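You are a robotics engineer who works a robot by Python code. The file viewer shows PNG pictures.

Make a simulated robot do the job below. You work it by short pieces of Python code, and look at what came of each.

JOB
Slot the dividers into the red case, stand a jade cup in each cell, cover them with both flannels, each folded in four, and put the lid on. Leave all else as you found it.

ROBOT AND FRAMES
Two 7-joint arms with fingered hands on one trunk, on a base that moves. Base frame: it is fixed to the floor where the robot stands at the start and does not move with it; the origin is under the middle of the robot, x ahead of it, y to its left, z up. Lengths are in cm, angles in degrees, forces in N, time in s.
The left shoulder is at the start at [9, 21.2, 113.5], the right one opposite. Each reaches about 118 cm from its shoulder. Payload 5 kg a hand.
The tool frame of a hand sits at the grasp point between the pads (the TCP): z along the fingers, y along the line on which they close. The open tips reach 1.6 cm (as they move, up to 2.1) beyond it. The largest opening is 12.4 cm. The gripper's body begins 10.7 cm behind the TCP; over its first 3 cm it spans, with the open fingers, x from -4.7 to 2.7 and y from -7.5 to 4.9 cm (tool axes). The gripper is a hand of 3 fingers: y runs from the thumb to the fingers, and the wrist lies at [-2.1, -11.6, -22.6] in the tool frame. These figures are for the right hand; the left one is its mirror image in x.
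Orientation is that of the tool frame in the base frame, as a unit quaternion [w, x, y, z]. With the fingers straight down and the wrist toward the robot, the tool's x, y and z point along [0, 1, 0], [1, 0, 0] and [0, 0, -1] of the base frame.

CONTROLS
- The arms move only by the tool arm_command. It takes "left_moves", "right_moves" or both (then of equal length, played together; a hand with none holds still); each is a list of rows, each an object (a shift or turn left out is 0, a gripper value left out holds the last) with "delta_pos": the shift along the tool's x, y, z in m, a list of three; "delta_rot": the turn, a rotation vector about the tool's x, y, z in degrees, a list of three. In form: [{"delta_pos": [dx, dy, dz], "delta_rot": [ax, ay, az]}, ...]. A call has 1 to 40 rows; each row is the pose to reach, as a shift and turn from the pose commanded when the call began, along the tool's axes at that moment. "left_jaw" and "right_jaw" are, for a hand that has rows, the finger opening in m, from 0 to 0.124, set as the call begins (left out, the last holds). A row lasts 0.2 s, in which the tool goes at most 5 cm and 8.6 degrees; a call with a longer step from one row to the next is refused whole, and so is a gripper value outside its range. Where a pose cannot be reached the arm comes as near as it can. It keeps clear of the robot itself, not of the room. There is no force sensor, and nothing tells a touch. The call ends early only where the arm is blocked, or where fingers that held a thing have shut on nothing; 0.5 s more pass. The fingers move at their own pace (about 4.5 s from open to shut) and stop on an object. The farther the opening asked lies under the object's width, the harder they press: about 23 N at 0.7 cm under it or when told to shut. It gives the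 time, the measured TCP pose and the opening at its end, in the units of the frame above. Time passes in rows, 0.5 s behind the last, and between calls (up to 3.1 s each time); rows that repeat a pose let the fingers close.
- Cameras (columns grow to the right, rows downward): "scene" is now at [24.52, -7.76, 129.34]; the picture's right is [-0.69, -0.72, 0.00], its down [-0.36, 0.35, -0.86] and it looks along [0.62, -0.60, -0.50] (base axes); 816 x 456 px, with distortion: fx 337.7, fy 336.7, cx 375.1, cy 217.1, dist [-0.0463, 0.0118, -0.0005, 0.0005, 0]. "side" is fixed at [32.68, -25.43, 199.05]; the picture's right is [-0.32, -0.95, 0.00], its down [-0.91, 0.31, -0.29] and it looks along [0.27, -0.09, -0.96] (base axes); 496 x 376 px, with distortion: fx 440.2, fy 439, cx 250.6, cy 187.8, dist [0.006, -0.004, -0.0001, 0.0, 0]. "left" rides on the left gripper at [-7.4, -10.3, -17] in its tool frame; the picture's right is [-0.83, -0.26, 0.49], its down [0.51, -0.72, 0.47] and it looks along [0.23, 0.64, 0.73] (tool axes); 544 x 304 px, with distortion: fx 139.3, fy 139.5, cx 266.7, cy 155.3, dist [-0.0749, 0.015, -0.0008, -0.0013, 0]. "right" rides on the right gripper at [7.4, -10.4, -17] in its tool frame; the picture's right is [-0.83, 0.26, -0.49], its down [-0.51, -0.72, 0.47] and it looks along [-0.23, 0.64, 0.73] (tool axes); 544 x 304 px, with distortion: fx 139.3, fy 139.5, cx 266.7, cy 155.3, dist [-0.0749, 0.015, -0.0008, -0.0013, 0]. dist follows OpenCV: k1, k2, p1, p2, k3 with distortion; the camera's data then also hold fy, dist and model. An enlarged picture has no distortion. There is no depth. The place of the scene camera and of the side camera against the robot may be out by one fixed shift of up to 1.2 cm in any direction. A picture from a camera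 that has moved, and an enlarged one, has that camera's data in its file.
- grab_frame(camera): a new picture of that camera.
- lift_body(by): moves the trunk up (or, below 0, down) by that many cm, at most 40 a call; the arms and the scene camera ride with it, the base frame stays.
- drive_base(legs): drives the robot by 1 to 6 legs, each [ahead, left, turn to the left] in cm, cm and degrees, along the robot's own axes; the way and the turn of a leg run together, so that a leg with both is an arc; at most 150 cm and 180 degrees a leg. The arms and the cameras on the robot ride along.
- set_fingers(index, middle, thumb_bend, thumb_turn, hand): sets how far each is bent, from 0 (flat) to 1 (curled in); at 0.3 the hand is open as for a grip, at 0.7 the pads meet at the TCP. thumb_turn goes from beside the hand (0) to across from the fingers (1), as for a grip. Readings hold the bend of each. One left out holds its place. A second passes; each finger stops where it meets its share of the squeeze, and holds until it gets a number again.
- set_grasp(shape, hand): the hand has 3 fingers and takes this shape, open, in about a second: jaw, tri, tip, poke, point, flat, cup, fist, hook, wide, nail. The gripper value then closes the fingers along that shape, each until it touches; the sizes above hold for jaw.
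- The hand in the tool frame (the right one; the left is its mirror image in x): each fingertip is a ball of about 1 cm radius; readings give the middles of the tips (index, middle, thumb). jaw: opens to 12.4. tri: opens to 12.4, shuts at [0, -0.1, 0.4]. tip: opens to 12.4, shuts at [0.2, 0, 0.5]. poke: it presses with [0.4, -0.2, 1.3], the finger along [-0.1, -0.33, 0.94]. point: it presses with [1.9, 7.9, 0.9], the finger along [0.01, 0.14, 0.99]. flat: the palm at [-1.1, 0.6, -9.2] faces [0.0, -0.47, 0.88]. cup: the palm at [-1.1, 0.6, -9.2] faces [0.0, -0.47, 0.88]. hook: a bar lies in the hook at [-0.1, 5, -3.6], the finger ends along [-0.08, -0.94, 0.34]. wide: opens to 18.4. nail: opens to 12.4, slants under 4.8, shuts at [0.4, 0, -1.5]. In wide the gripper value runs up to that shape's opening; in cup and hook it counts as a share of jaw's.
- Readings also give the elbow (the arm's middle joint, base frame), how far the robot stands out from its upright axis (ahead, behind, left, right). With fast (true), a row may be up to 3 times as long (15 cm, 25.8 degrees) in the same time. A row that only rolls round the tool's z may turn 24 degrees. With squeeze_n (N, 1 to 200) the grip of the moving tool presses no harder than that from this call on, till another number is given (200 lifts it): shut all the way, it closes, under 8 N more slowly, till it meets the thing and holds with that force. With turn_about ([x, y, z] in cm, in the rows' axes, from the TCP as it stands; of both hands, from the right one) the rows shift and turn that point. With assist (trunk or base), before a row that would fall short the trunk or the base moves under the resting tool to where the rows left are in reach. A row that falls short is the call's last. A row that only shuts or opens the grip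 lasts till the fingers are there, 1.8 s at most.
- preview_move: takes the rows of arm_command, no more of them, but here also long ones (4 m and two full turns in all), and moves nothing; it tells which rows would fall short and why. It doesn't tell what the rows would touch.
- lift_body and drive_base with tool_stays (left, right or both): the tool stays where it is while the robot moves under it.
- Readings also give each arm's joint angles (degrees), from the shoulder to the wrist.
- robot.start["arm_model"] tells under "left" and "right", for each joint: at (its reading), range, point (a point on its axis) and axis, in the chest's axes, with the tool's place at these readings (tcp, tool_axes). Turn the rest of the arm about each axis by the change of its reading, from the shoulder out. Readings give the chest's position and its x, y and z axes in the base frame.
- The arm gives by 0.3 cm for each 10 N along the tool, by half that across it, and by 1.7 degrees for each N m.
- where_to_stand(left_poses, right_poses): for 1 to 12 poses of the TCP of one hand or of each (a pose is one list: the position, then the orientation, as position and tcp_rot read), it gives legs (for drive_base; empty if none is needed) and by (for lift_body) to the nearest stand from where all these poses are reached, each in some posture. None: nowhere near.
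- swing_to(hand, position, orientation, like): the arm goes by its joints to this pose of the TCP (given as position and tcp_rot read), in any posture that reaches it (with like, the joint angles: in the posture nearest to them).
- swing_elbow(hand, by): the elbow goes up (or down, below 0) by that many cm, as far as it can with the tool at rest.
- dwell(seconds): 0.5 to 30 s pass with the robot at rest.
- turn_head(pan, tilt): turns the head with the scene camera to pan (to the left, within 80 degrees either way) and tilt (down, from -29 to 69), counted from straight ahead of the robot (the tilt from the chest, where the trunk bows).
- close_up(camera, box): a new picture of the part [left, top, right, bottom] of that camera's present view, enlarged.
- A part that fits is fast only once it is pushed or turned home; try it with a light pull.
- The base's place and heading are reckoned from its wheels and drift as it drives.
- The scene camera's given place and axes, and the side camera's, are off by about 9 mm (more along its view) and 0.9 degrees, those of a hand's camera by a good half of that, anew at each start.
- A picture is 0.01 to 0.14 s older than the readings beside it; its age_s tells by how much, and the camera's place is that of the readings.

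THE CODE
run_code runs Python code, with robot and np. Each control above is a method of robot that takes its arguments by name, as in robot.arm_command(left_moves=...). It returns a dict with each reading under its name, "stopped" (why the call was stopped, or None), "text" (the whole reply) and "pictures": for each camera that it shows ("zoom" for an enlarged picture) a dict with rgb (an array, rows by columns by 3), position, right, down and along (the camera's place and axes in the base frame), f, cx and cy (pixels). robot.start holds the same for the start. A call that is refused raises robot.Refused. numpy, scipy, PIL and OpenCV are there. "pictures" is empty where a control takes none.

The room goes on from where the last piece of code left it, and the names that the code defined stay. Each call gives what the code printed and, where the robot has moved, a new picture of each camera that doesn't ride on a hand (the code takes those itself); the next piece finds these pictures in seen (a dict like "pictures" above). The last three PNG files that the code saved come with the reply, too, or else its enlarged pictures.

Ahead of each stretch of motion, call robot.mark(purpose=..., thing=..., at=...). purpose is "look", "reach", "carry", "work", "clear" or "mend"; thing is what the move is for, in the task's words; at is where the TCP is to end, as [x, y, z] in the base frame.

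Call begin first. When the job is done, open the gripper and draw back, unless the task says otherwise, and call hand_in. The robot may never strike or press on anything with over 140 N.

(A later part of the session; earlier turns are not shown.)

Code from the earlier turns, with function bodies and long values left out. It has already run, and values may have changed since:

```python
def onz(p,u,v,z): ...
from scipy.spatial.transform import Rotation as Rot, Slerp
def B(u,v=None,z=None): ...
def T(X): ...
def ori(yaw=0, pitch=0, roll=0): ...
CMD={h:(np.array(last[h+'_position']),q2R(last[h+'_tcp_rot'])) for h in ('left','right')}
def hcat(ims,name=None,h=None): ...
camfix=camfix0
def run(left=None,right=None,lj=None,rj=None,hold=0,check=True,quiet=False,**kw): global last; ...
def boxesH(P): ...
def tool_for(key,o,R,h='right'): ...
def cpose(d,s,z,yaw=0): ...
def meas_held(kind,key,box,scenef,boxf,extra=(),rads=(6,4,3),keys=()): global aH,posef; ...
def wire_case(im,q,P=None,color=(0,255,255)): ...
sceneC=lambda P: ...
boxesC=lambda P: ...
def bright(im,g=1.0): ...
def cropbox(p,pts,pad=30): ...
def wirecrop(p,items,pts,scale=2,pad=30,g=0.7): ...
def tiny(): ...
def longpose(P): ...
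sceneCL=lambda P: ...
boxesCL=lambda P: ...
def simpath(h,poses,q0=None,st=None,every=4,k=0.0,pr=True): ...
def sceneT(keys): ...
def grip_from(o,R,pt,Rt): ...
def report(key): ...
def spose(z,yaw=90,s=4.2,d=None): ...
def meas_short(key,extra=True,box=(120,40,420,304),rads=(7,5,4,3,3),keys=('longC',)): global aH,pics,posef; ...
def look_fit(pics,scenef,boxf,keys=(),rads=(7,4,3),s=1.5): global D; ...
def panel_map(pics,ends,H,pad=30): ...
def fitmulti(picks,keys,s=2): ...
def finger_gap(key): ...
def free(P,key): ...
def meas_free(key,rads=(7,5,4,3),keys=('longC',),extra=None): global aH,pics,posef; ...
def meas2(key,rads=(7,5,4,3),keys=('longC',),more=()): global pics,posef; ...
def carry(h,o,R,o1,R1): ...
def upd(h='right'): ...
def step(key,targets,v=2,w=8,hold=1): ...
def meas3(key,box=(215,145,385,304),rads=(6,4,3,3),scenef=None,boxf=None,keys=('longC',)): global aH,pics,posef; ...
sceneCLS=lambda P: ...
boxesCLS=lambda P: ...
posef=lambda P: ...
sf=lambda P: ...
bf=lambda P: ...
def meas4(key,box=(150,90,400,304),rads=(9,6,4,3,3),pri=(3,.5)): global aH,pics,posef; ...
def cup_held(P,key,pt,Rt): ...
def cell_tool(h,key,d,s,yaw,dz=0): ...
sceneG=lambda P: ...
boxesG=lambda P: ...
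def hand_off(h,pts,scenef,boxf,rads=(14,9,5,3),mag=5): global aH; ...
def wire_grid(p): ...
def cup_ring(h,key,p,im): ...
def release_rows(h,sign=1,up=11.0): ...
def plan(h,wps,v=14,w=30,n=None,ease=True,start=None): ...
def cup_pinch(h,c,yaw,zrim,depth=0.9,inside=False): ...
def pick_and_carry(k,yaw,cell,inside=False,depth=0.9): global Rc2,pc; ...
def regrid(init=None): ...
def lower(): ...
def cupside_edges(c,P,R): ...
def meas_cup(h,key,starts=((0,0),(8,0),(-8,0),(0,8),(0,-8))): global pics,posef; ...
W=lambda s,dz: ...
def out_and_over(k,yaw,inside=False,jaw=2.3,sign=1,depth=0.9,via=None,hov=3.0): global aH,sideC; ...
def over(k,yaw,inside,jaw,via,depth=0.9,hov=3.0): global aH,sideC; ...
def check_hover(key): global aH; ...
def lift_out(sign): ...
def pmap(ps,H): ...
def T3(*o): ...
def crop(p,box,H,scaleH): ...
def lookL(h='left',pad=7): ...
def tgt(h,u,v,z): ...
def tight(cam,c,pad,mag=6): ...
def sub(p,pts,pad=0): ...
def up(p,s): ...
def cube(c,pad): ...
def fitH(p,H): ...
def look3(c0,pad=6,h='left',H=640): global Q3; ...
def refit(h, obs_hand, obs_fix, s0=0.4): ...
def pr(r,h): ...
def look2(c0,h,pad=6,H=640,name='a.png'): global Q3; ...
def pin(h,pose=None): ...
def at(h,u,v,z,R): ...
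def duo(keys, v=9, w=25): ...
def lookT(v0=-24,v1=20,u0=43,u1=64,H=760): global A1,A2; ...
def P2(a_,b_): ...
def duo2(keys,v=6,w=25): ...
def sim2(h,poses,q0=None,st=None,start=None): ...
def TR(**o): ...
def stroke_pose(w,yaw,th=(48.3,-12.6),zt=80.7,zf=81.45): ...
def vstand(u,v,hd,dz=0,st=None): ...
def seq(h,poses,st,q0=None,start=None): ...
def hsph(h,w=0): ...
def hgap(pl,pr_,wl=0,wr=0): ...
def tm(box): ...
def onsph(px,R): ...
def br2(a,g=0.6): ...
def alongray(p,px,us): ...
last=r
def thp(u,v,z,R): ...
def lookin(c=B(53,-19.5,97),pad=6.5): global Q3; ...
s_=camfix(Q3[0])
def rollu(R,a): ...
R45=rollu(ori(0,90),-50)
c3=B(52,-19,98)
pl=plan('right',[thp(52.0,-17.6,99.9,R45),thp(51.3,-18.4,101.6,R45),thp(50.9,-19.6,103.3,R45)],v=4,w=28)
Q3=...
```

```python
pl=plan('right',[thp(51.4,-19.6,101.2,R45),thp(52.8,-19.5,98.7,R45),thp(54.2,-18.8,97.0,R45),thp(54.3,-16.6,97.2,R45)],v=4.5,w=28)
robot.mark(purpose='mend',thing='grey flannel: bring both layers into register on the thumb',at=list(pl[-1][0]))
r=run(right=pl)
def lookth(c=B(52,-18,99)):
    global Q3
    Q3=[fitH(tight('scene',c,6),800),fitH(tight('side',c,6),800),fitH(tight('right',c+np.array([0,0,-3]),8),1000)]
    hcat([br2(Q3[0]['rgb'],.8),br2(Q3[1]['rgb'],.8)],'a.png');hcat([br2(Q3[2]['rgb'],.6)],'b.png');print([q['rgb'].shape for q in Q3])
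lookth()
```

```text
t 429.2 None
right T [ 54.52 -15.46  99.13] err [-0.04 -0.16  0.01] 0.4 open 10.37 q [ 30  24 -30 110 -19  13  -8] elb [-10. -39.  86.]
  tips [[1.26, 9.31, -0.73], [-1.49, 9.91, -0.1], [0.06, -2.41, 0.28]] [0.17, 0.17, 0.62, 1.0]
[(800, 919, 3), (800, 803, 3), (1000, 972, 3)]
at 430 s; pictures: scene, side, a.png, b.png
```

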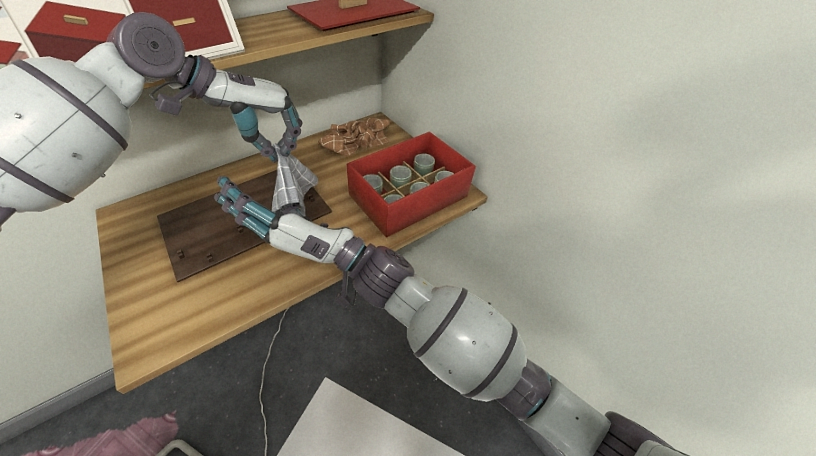

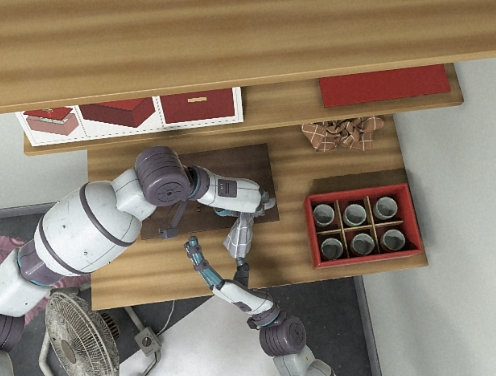

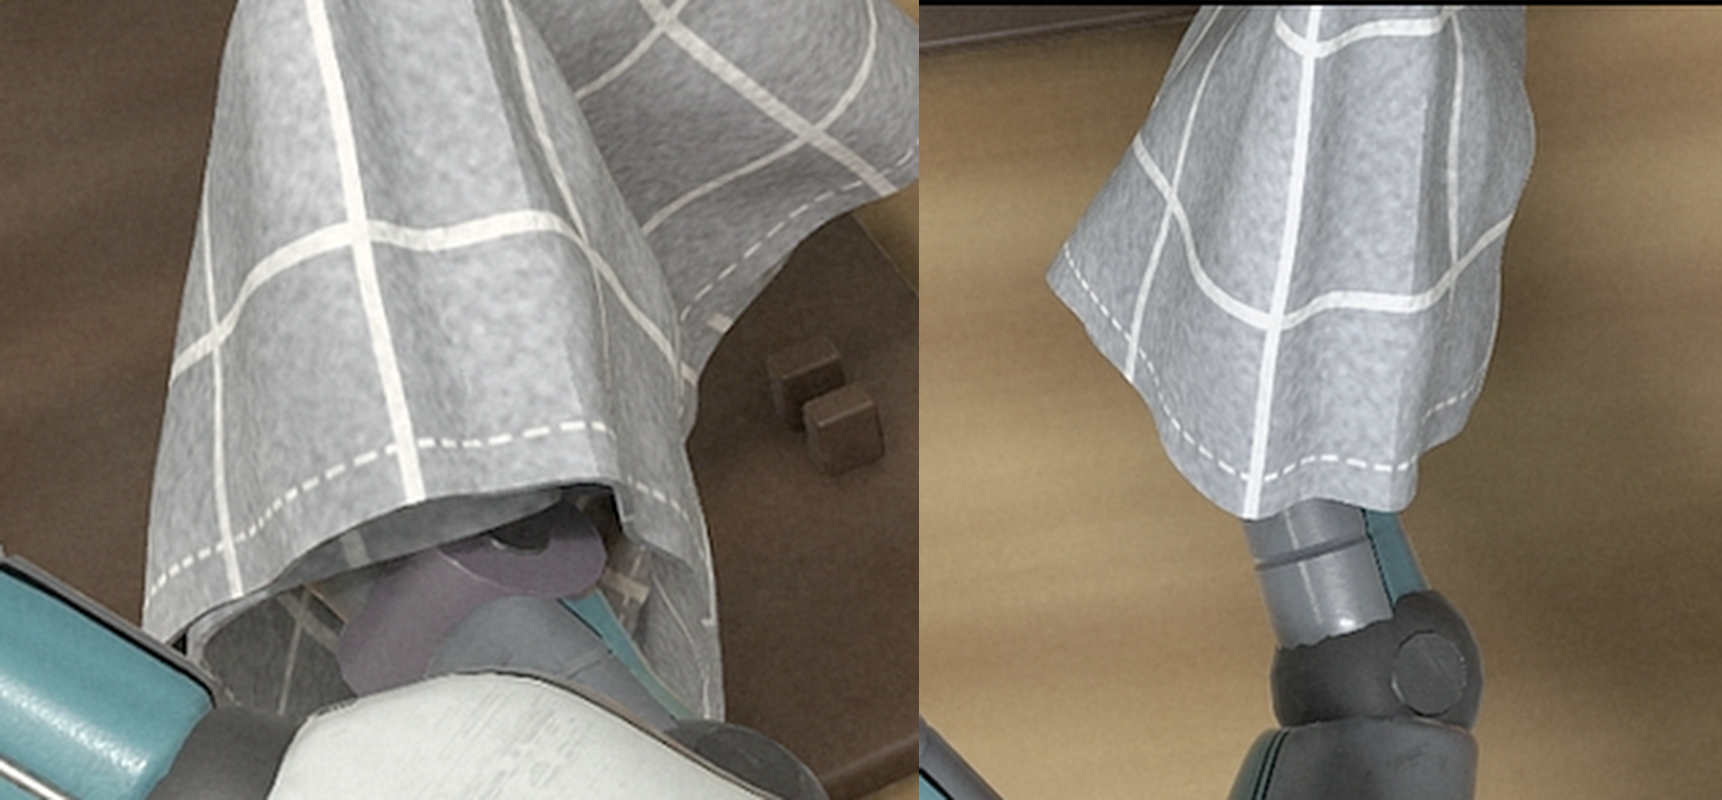

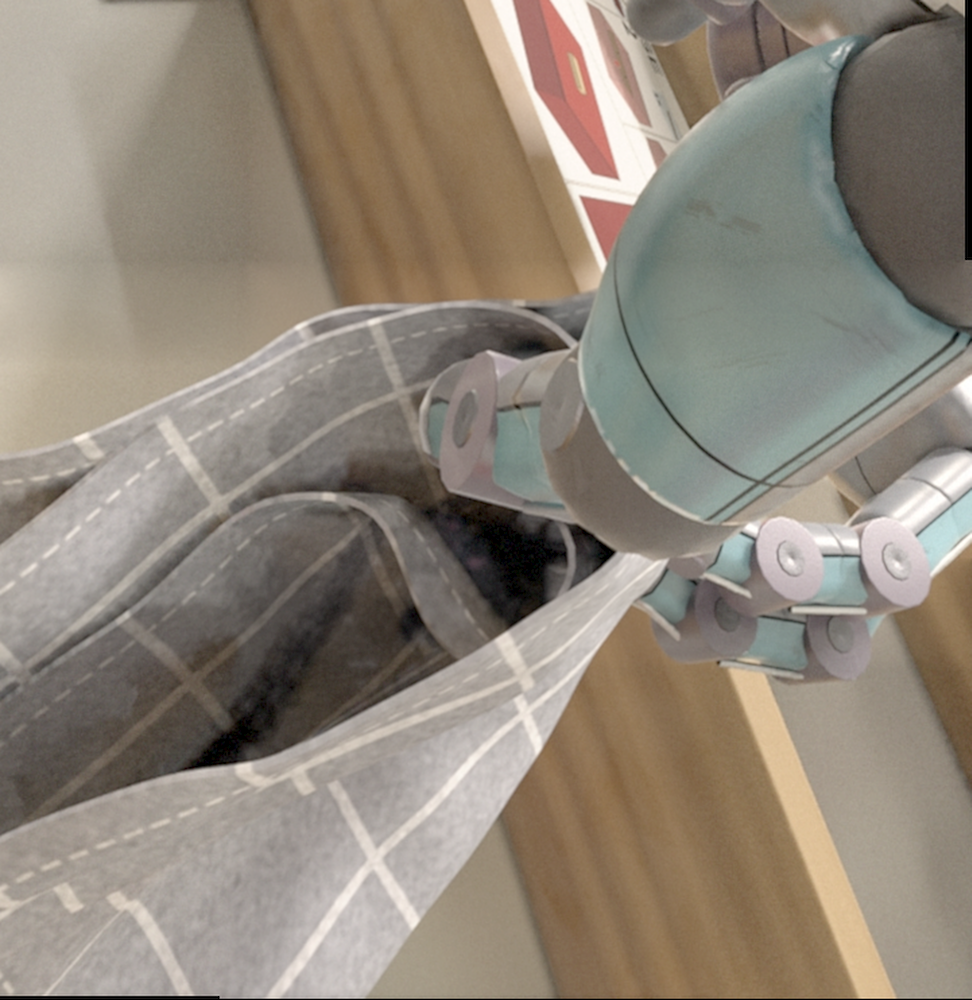

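```python
pl=plan('right',[thp(54.6,-19.5,96.4,R45),thp(54.5,-22.4,96.6,R45),thp(53.0,-21.8,98.4,R45)],v=4.5,w=28)
r=run(right=pl)
lookth(B(52,-20.5,99))
```

```text
t 432.8 None
right T [ 53.17 -20.59 100.28] err [-0.08 -0.09 -0.04] 0.2 open 10.37 q [ 29  29 -27 112 -17  15  -5] elb [-11. -43.  87.]
  tips [[1.26, 9.31, -0.73], [-1.49, 9.91, -0.1], [0.06, -2.41, 0.28]] [0.17, 0.17, 0.62, 1.0]
[(800, 884, 3), (800, 800, 3), (1000, 931, 3)]
at 434 s; pictures: scene, side, a.png, b.png
```

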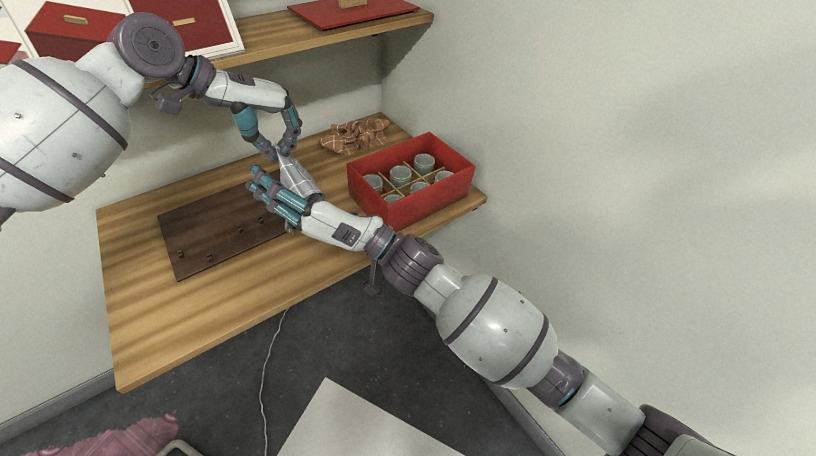

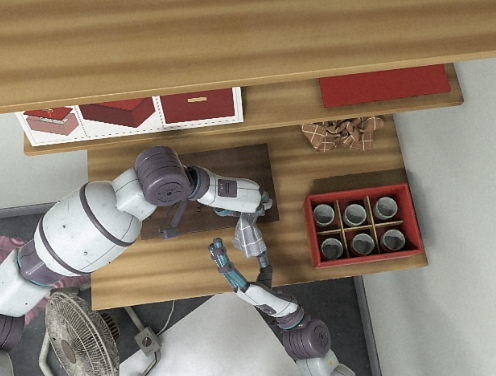

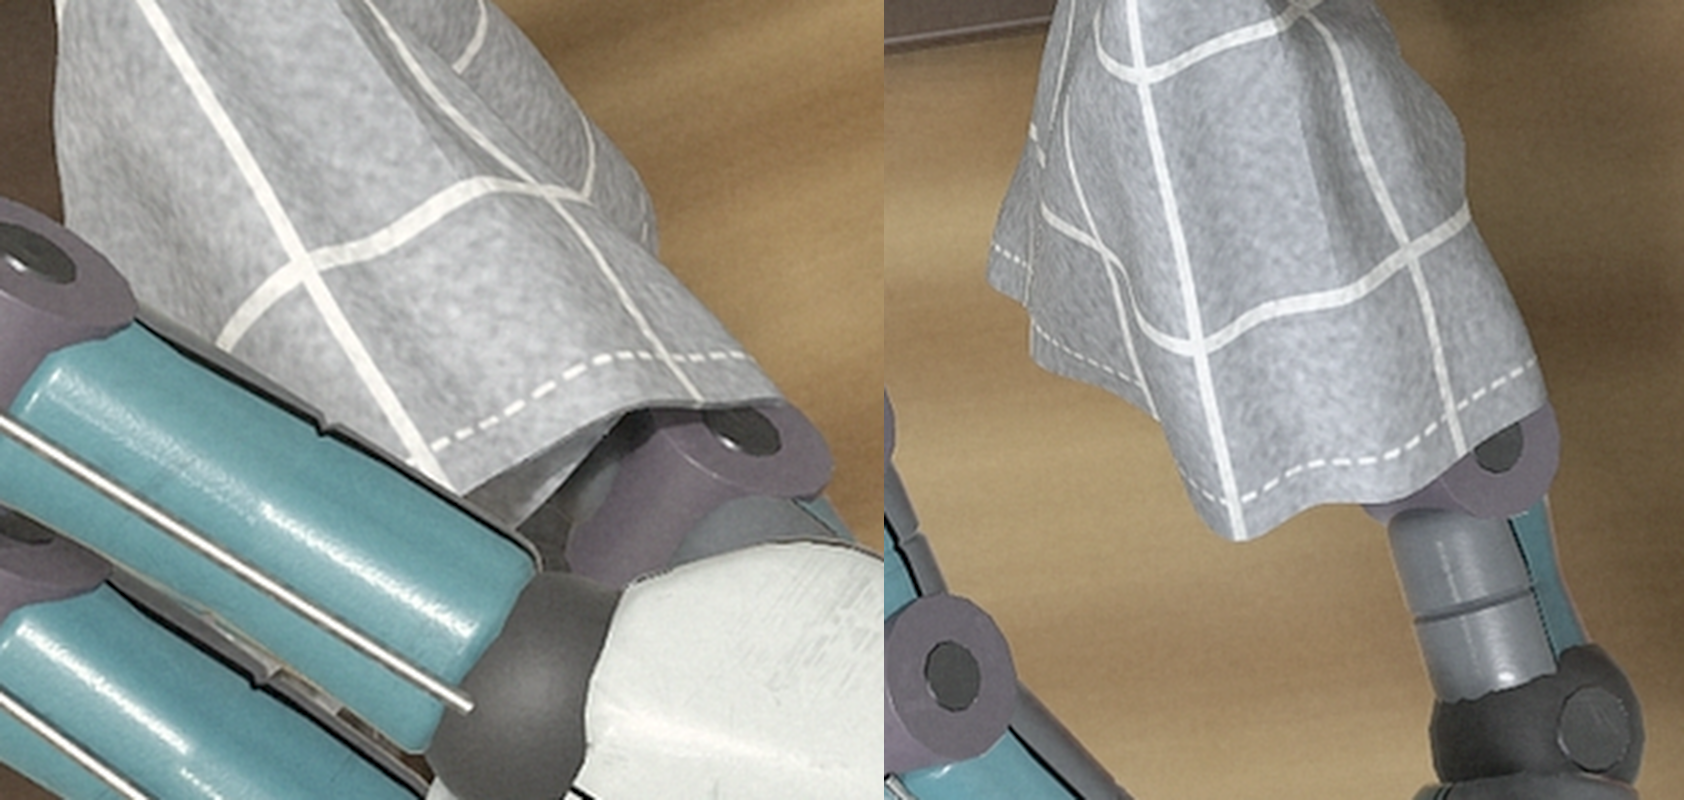

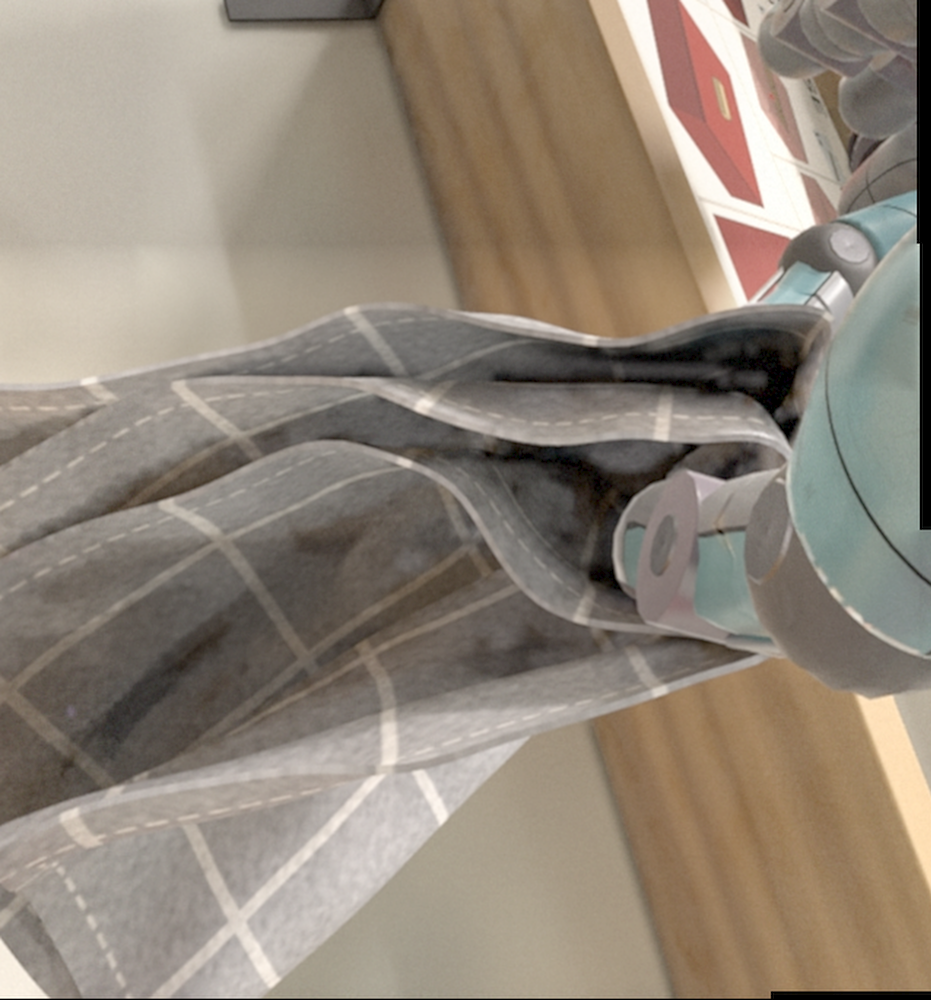

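```python
Rm=rollu(ori(0,88),-15)
pl=plan('right',[thp(53.4,-19.3,98.0,rollu(ori(0,90),-40)),thp(53.4,-16.8,98.2,rollu(ori(0,90),-25)),thp(52.1,-16.6,99.9,Rm),thp(51.3,-17.4,101.6,Rm)],v=4.5,w=28)
robot.mark(purpose='mend',thing='grey flannel: clamp both layers of the fold',at=list(pl[-1][0]))
r=run(right=pl)
r=robot.set_fingers(index=.74,middle=.71,thumb_bend=.72,hand='right'); last=r; pr(r,'right')
if r['right_opening']>1:
    r=robot.set_fingers(index=.74,middle=.71,thumb_bend=.72,hand='right'); last=r; pr(r,'right')
Q3=[fitH(tight('scene',B(52,-18,100),6),800),fitH(tight('side',B(52,-18,102),6),800),fitH(tight('right',B(52,-18.5,96),9),1100)]
hcat([br2(Q3[0]['rgb'],.8),br2(Q3[1]['rgb'],.8)],'a.png');hcat([br2(Q3[2]['rgb'],.6)],'b.png');print([q['rgb'].shape for q in Q3])
```

```text
t 436.4 None
right T [ 51.59 -17.34 104.17] err [-0.04  0.   -0.05] 0.4 open 10.37 q [ 20  10 -19 116  -6  13  -1] elb [-14. -27.  82.]
  tips [[1.26, 9.31, -0.73], [-1.49, 9.91, -0.1], [0.06, -2.41, 0.28]] [0.17, 0.17, 0.62, 1.0]
437.7 [ 51.61 -17.36 104.17] 4.07 [0.43, 0.43, 0.73, 1.0] [[1.04, 4.92, 0.69], [-1.77, 5.01, 0.84], [0.4, -0.6, 0.19]]
439.1 [ 51.6  -17.36 104.17] 0.55 [0.71, 0.71, 0.7, 1.0] [[0.89, 0.84, 0.24], [-1.56, 0.87, 0.34], [0.15, -1.24, 0.33]]
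[(800, 911, 3), (800, 803, 3), (1100, 1004, 3)]
at 439 s; pictures: scene, side, a.png, b.png
```

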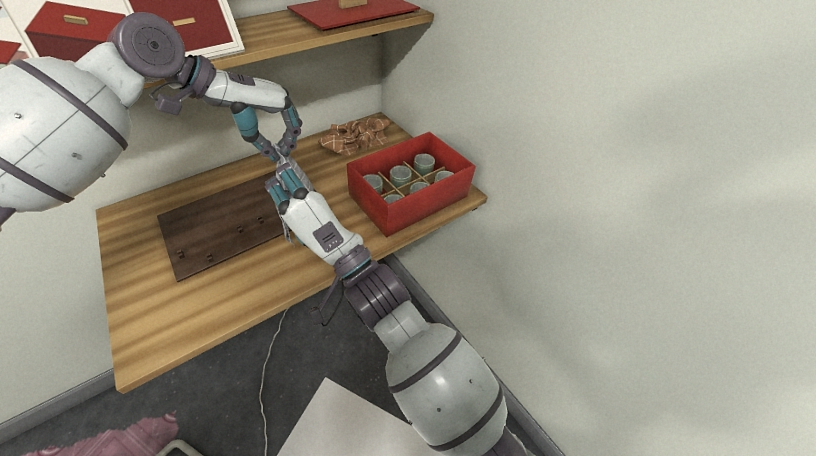

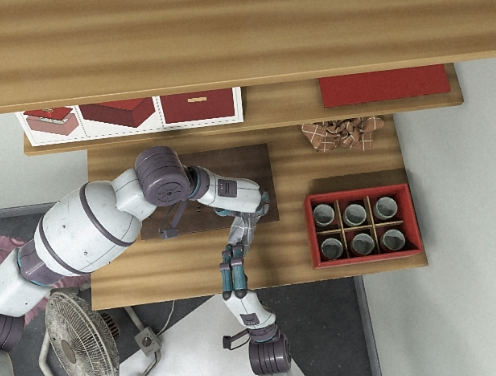

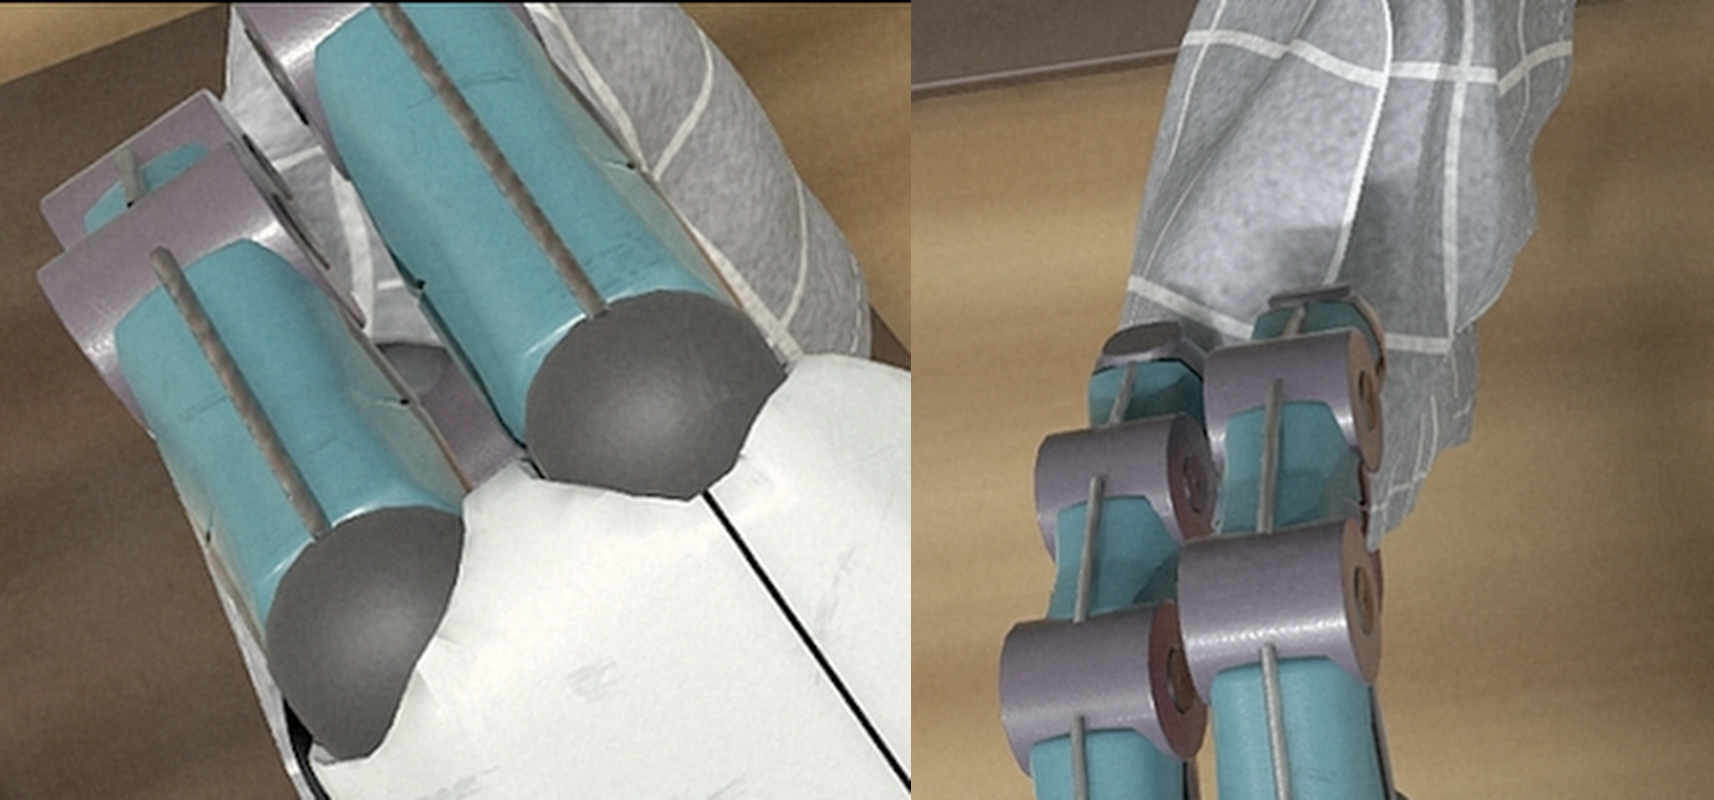

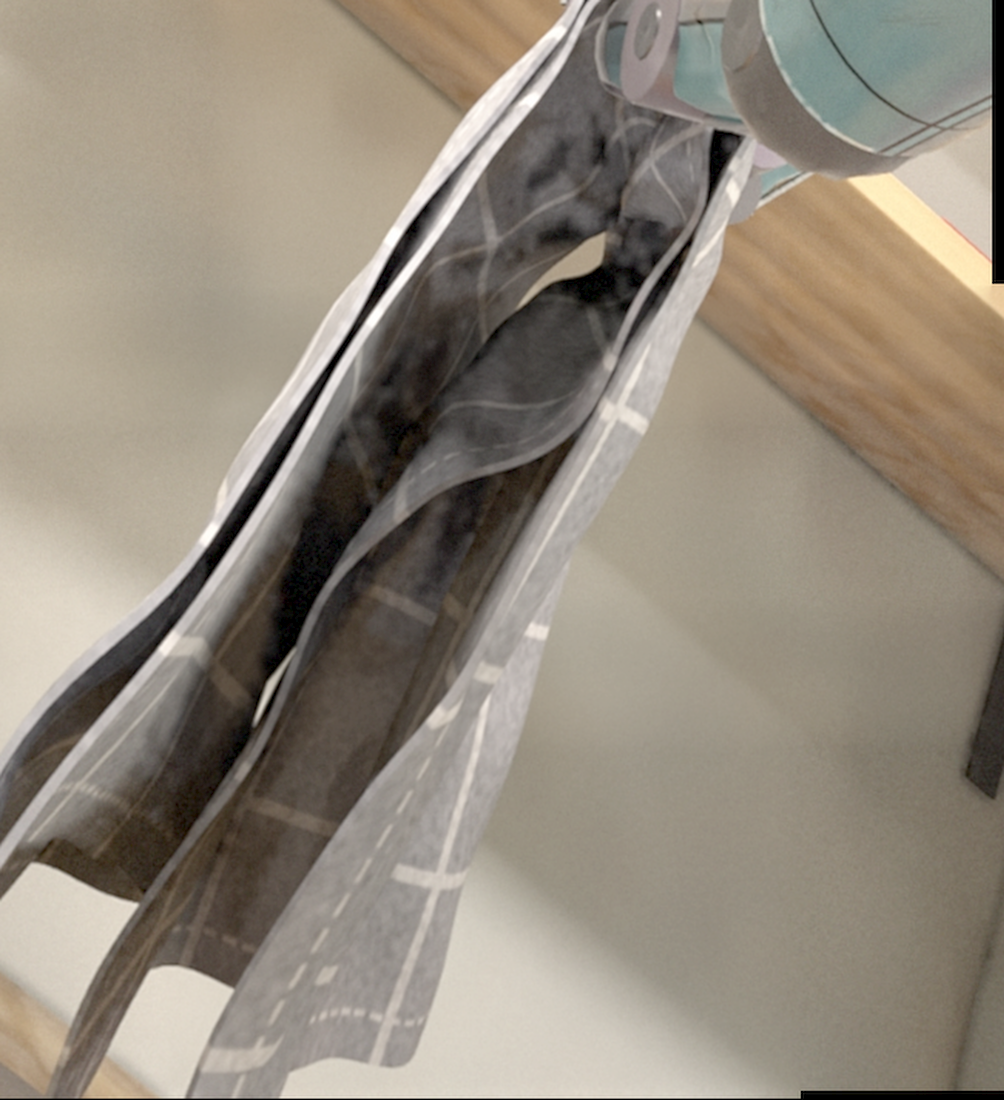

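```python
r=robot.set_fingers(thumb_turn=.88,hand='right'); last=r; pr(r,'right')
Q3=[fitH(tight('scene',B(52,-18,100),6),800),fitH(tight('side',B(52,-18,102),6),800),fitH(tight('right',B(52,-18.5,96),9),1100)]
hcat([br2(Q3[0]['rgb'],.8),br2(Q3[1]['rgb'],.8)],'a.png');hcat([br2(Q3[2]['rgb'],.6)],'b.png');print([q['rgb'].shape for q in Q3])
```

```text
440.3 [ 51.6  -17.36 104.17] 0.57 [0.73, 0.71, 0.7, 0.94] [[0.93, 0.49, 0.03], [-1.47, 0.61, 0.33], [1.56, -1.5, 0.48]]
[(800, 911, 3), (800, 803, 3), (1100, 1006, 3)]
at 441 s; pictures: scene, side, a.png, b.png
```

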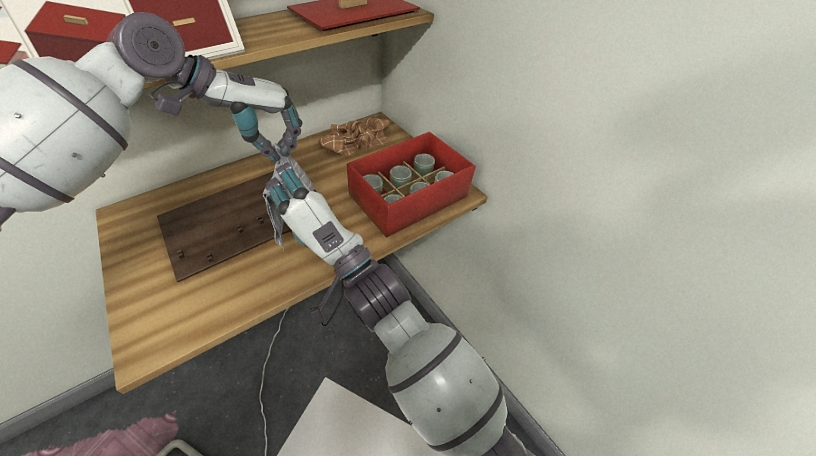

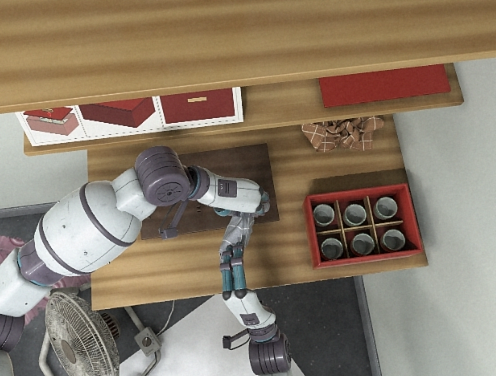

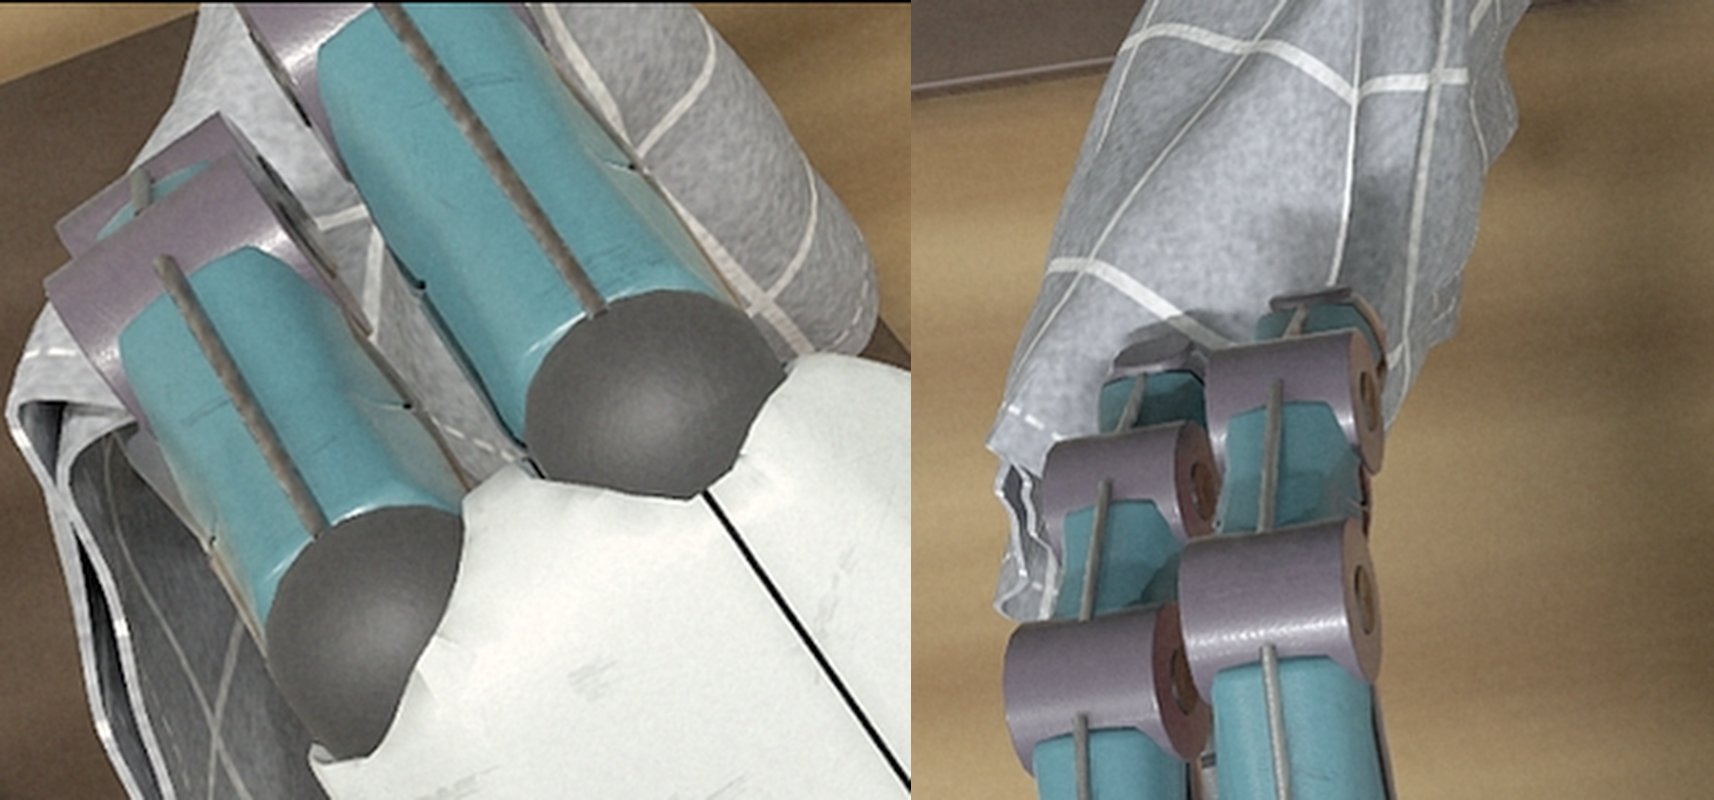

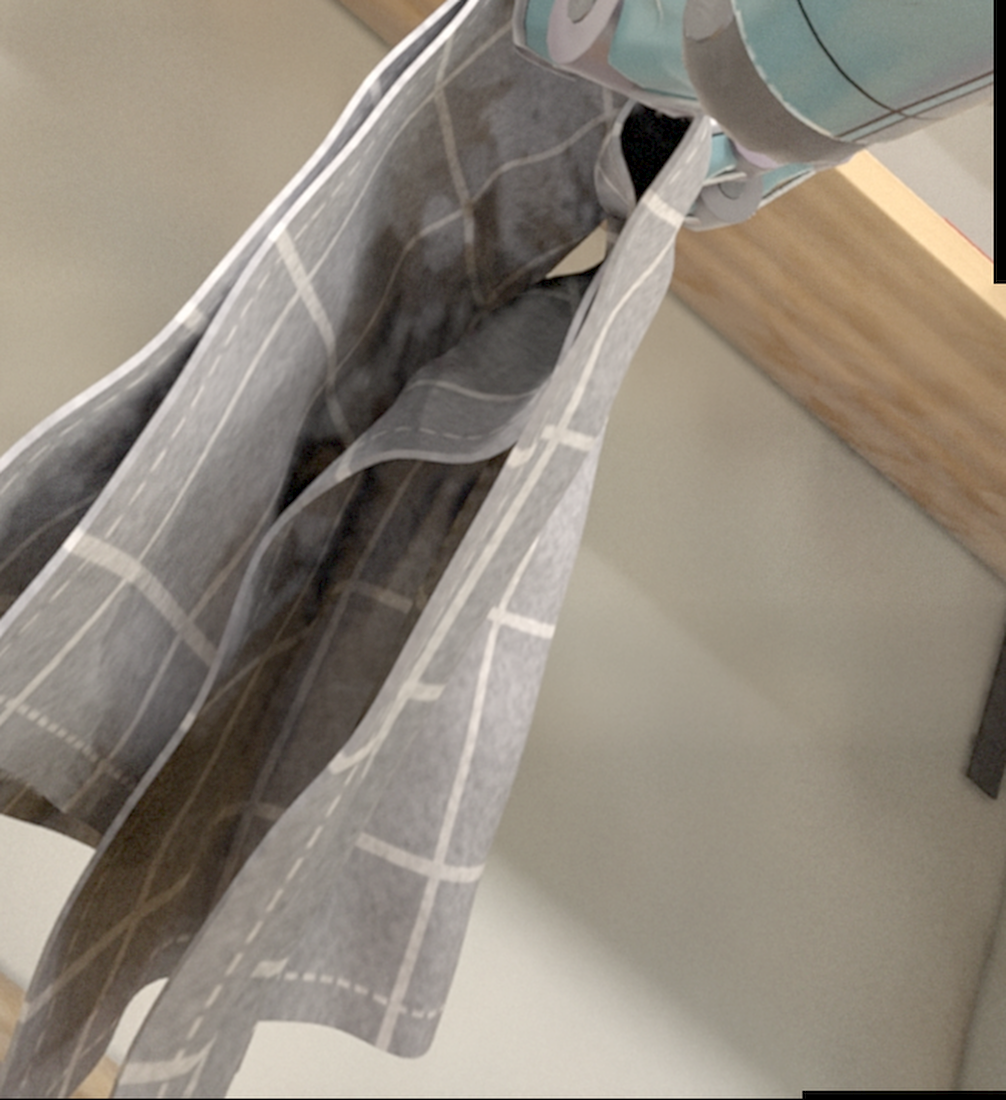

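```python
r=robot.set_fingers(index=.22,middle=.22,thumb_bend=.62,thumb_turn=1,hand='right'); last=r; pr(r,'right')
R0_=ori(0,90); Rm=rollu(R0_,-15)
pl=plan('right',[thp(52.6,-17.8,99.0,Rm),thp(54.4,-19.0,96.6,Rm),thp(54.5,-22.4,96.6,Rm),thp(53.0,-21.7,98.4,Rm),thp(52.0,-21.2,100.0,Rm),thp(51.3,-20.8,101.6,Rm)],v=5,w=28)
robot.mark(purpose='mend',thing='grey flannel: reseat the thumb under the middle of the fold',at=list(pl[-1][0]))
r=run(right=pl)
def lookm(v=-20.5):
    global Q3
    Q3=[fitH(tight('scene',B(52,v,98),8),800),fitH(tight('side',B(52,v,102),6),800),fitH(tight('right',B(52,v,96),9),1100)]
    hcat([br2(Q3[0]['rgb'],.8),br2(Q3[1]['rgb'],.8)],'a.png');hcat([br2(Q3[2]['rgb'],.6)],'b.png');print([q['rgb'].shape for q in Q3])
lookm()
```

```text
442.5 [ 51.6  -17.36 104.18] 5.71 [0.43, 0.42, 0.63, 1.0] [[0.83, 4.78, 0.8], [-1.53, 5.0, 1.11], [0.01, -2.35, 0.38]]
t 446.8 None
right T [ 51.55 -20.79 104.21] err [-0.01 -0.04 -0.01] 0.3 open 9.43 q [ 21  12 -17 114  -4  17   1] elb [-14. -29.  82.]
  tips [[1.0, 8.6, -0.25], [-1.55, 8.93, 0.25], [0.01, -2.35, 0.38]] [0.22, 0.22, 0.63, 1.0]
[(800, 891, 3), (800, 800, 3), (1100, 975, 3)]
at 448 s; pictures: scene, side, a.png, b.png
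```

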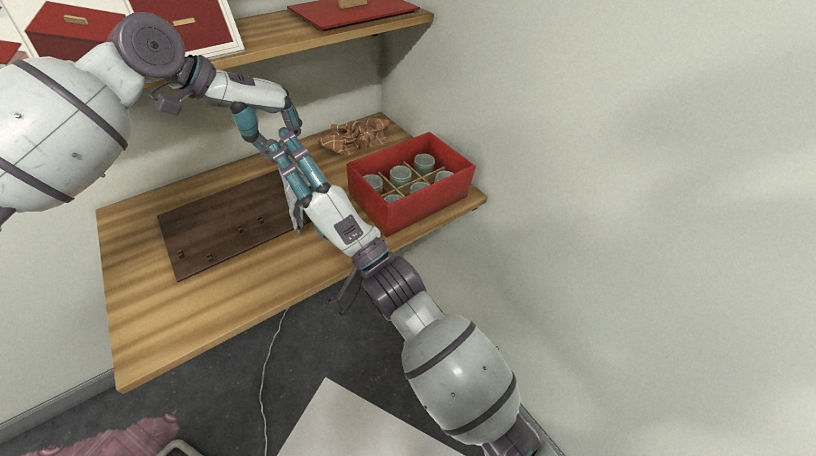

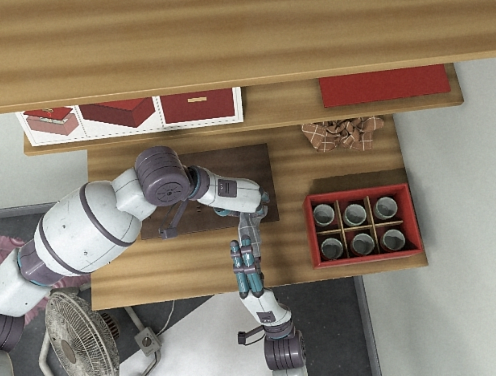

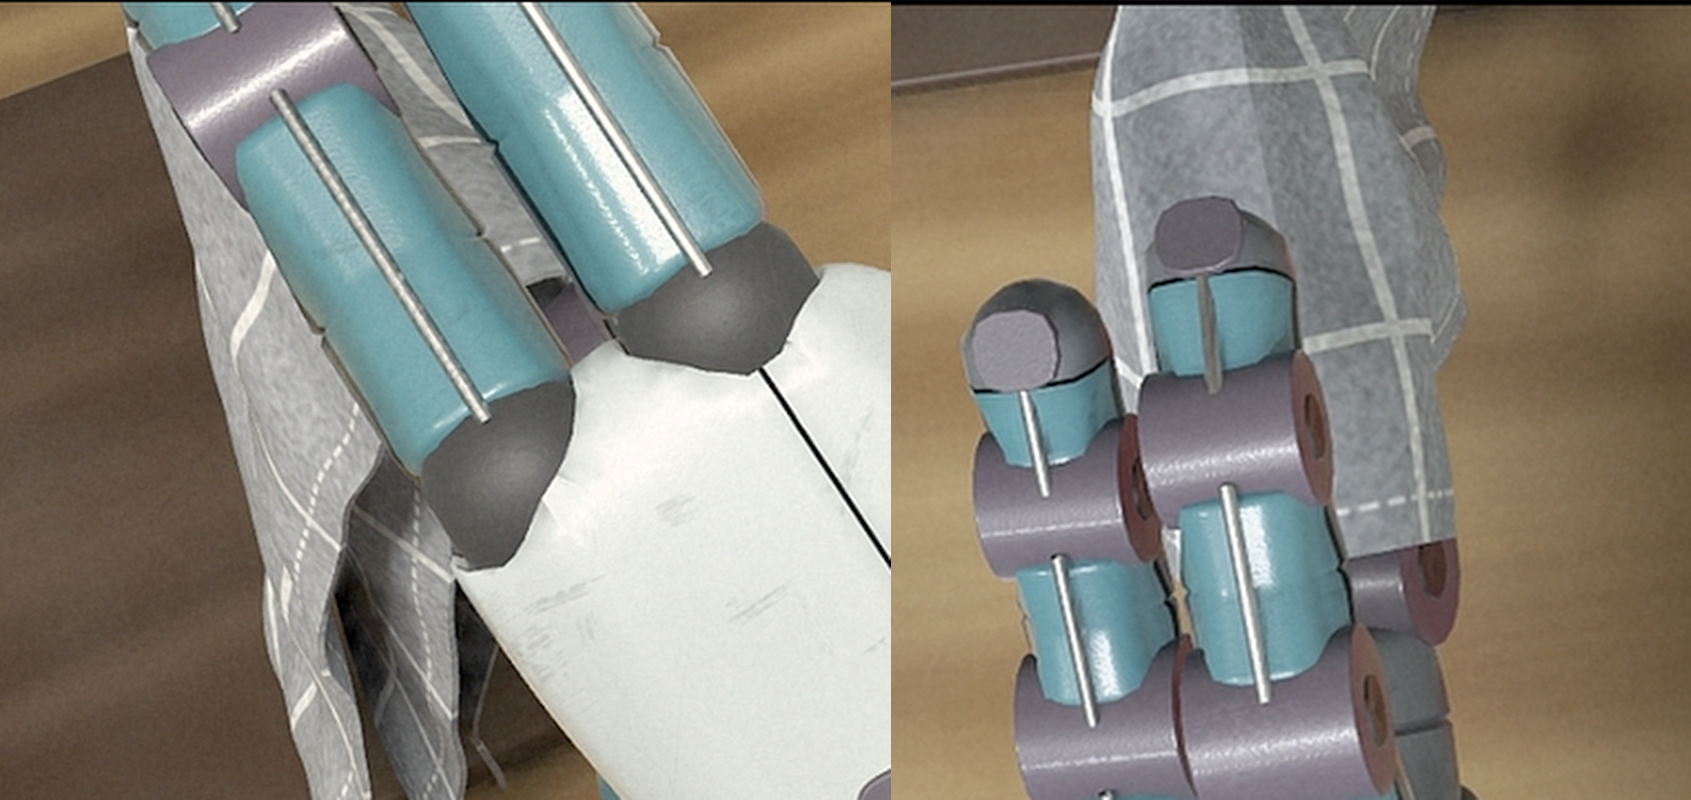

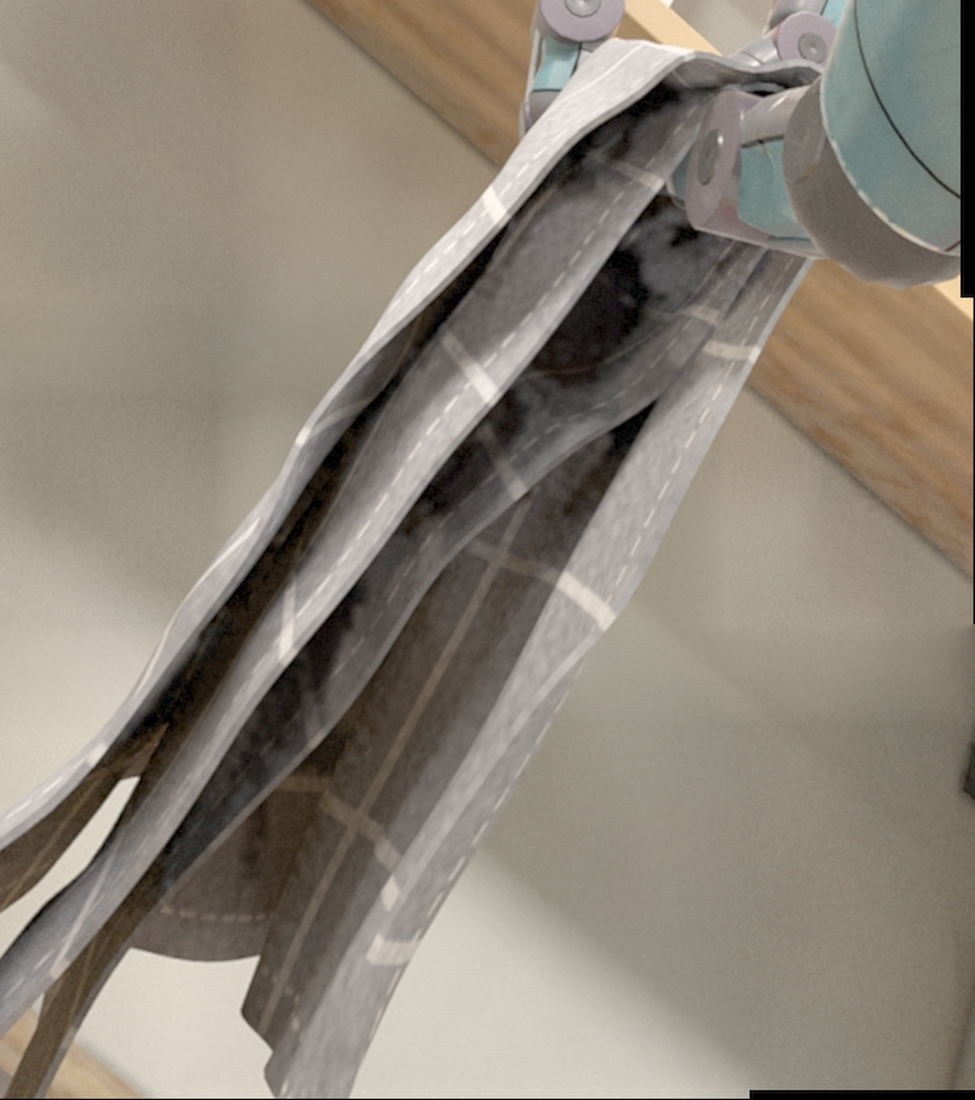

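```python
robot.mark(purpose='mend',thing='grey flannel: clamp the fold and rub its layers into register',at=list(CMD['right'][0]))
r=robot.set_fingers(index=.74,middle=.71,thumb_bend=.70,hand='right'); last=r; pr(r,'right')
if r['right_opening']>1:
    r=robot.set_fingers(index=.74,middle=.71,thumb_bend=.72,hand='right'); last=r; pr(r,'right')
r=robot.set_fingers(index=.76,middle=.68,thumb_turn=.865,hand='right'); last=r; pr(r,'right')
lookm()
```

```text
449.0 [ 51.56 -20.79 104.19] 3.54 [0.48, 0.48, 0.72, 1.0] [[1.06, 3.86, 0.87], [-1.75, 4.17, 0.75], [0.02, -1.06, 0.27]]
450.2 [ 51.56 -20.79 104.2 ] 0.52 [0.71, 0.71, 0.69, 1.0] [[0.89, 0.67, 0.17], [-1.51, 0.76, 0.34], [-0.02, -1.12, 0.32]]
451.6 [ 51.6 -20.8 104.2] 0.59 [0.74, 0.68, 0.7, 0.93] [[0.99, 0.14, -0.24], [-1.56, 1.19, 0.53], [2.1, -1.46, 0.37]]
[(800, 891, 3), (800, 800, 3), (1100, 977, 3)]
at 453 s; pictures: scene, side, a.png, b.png
```

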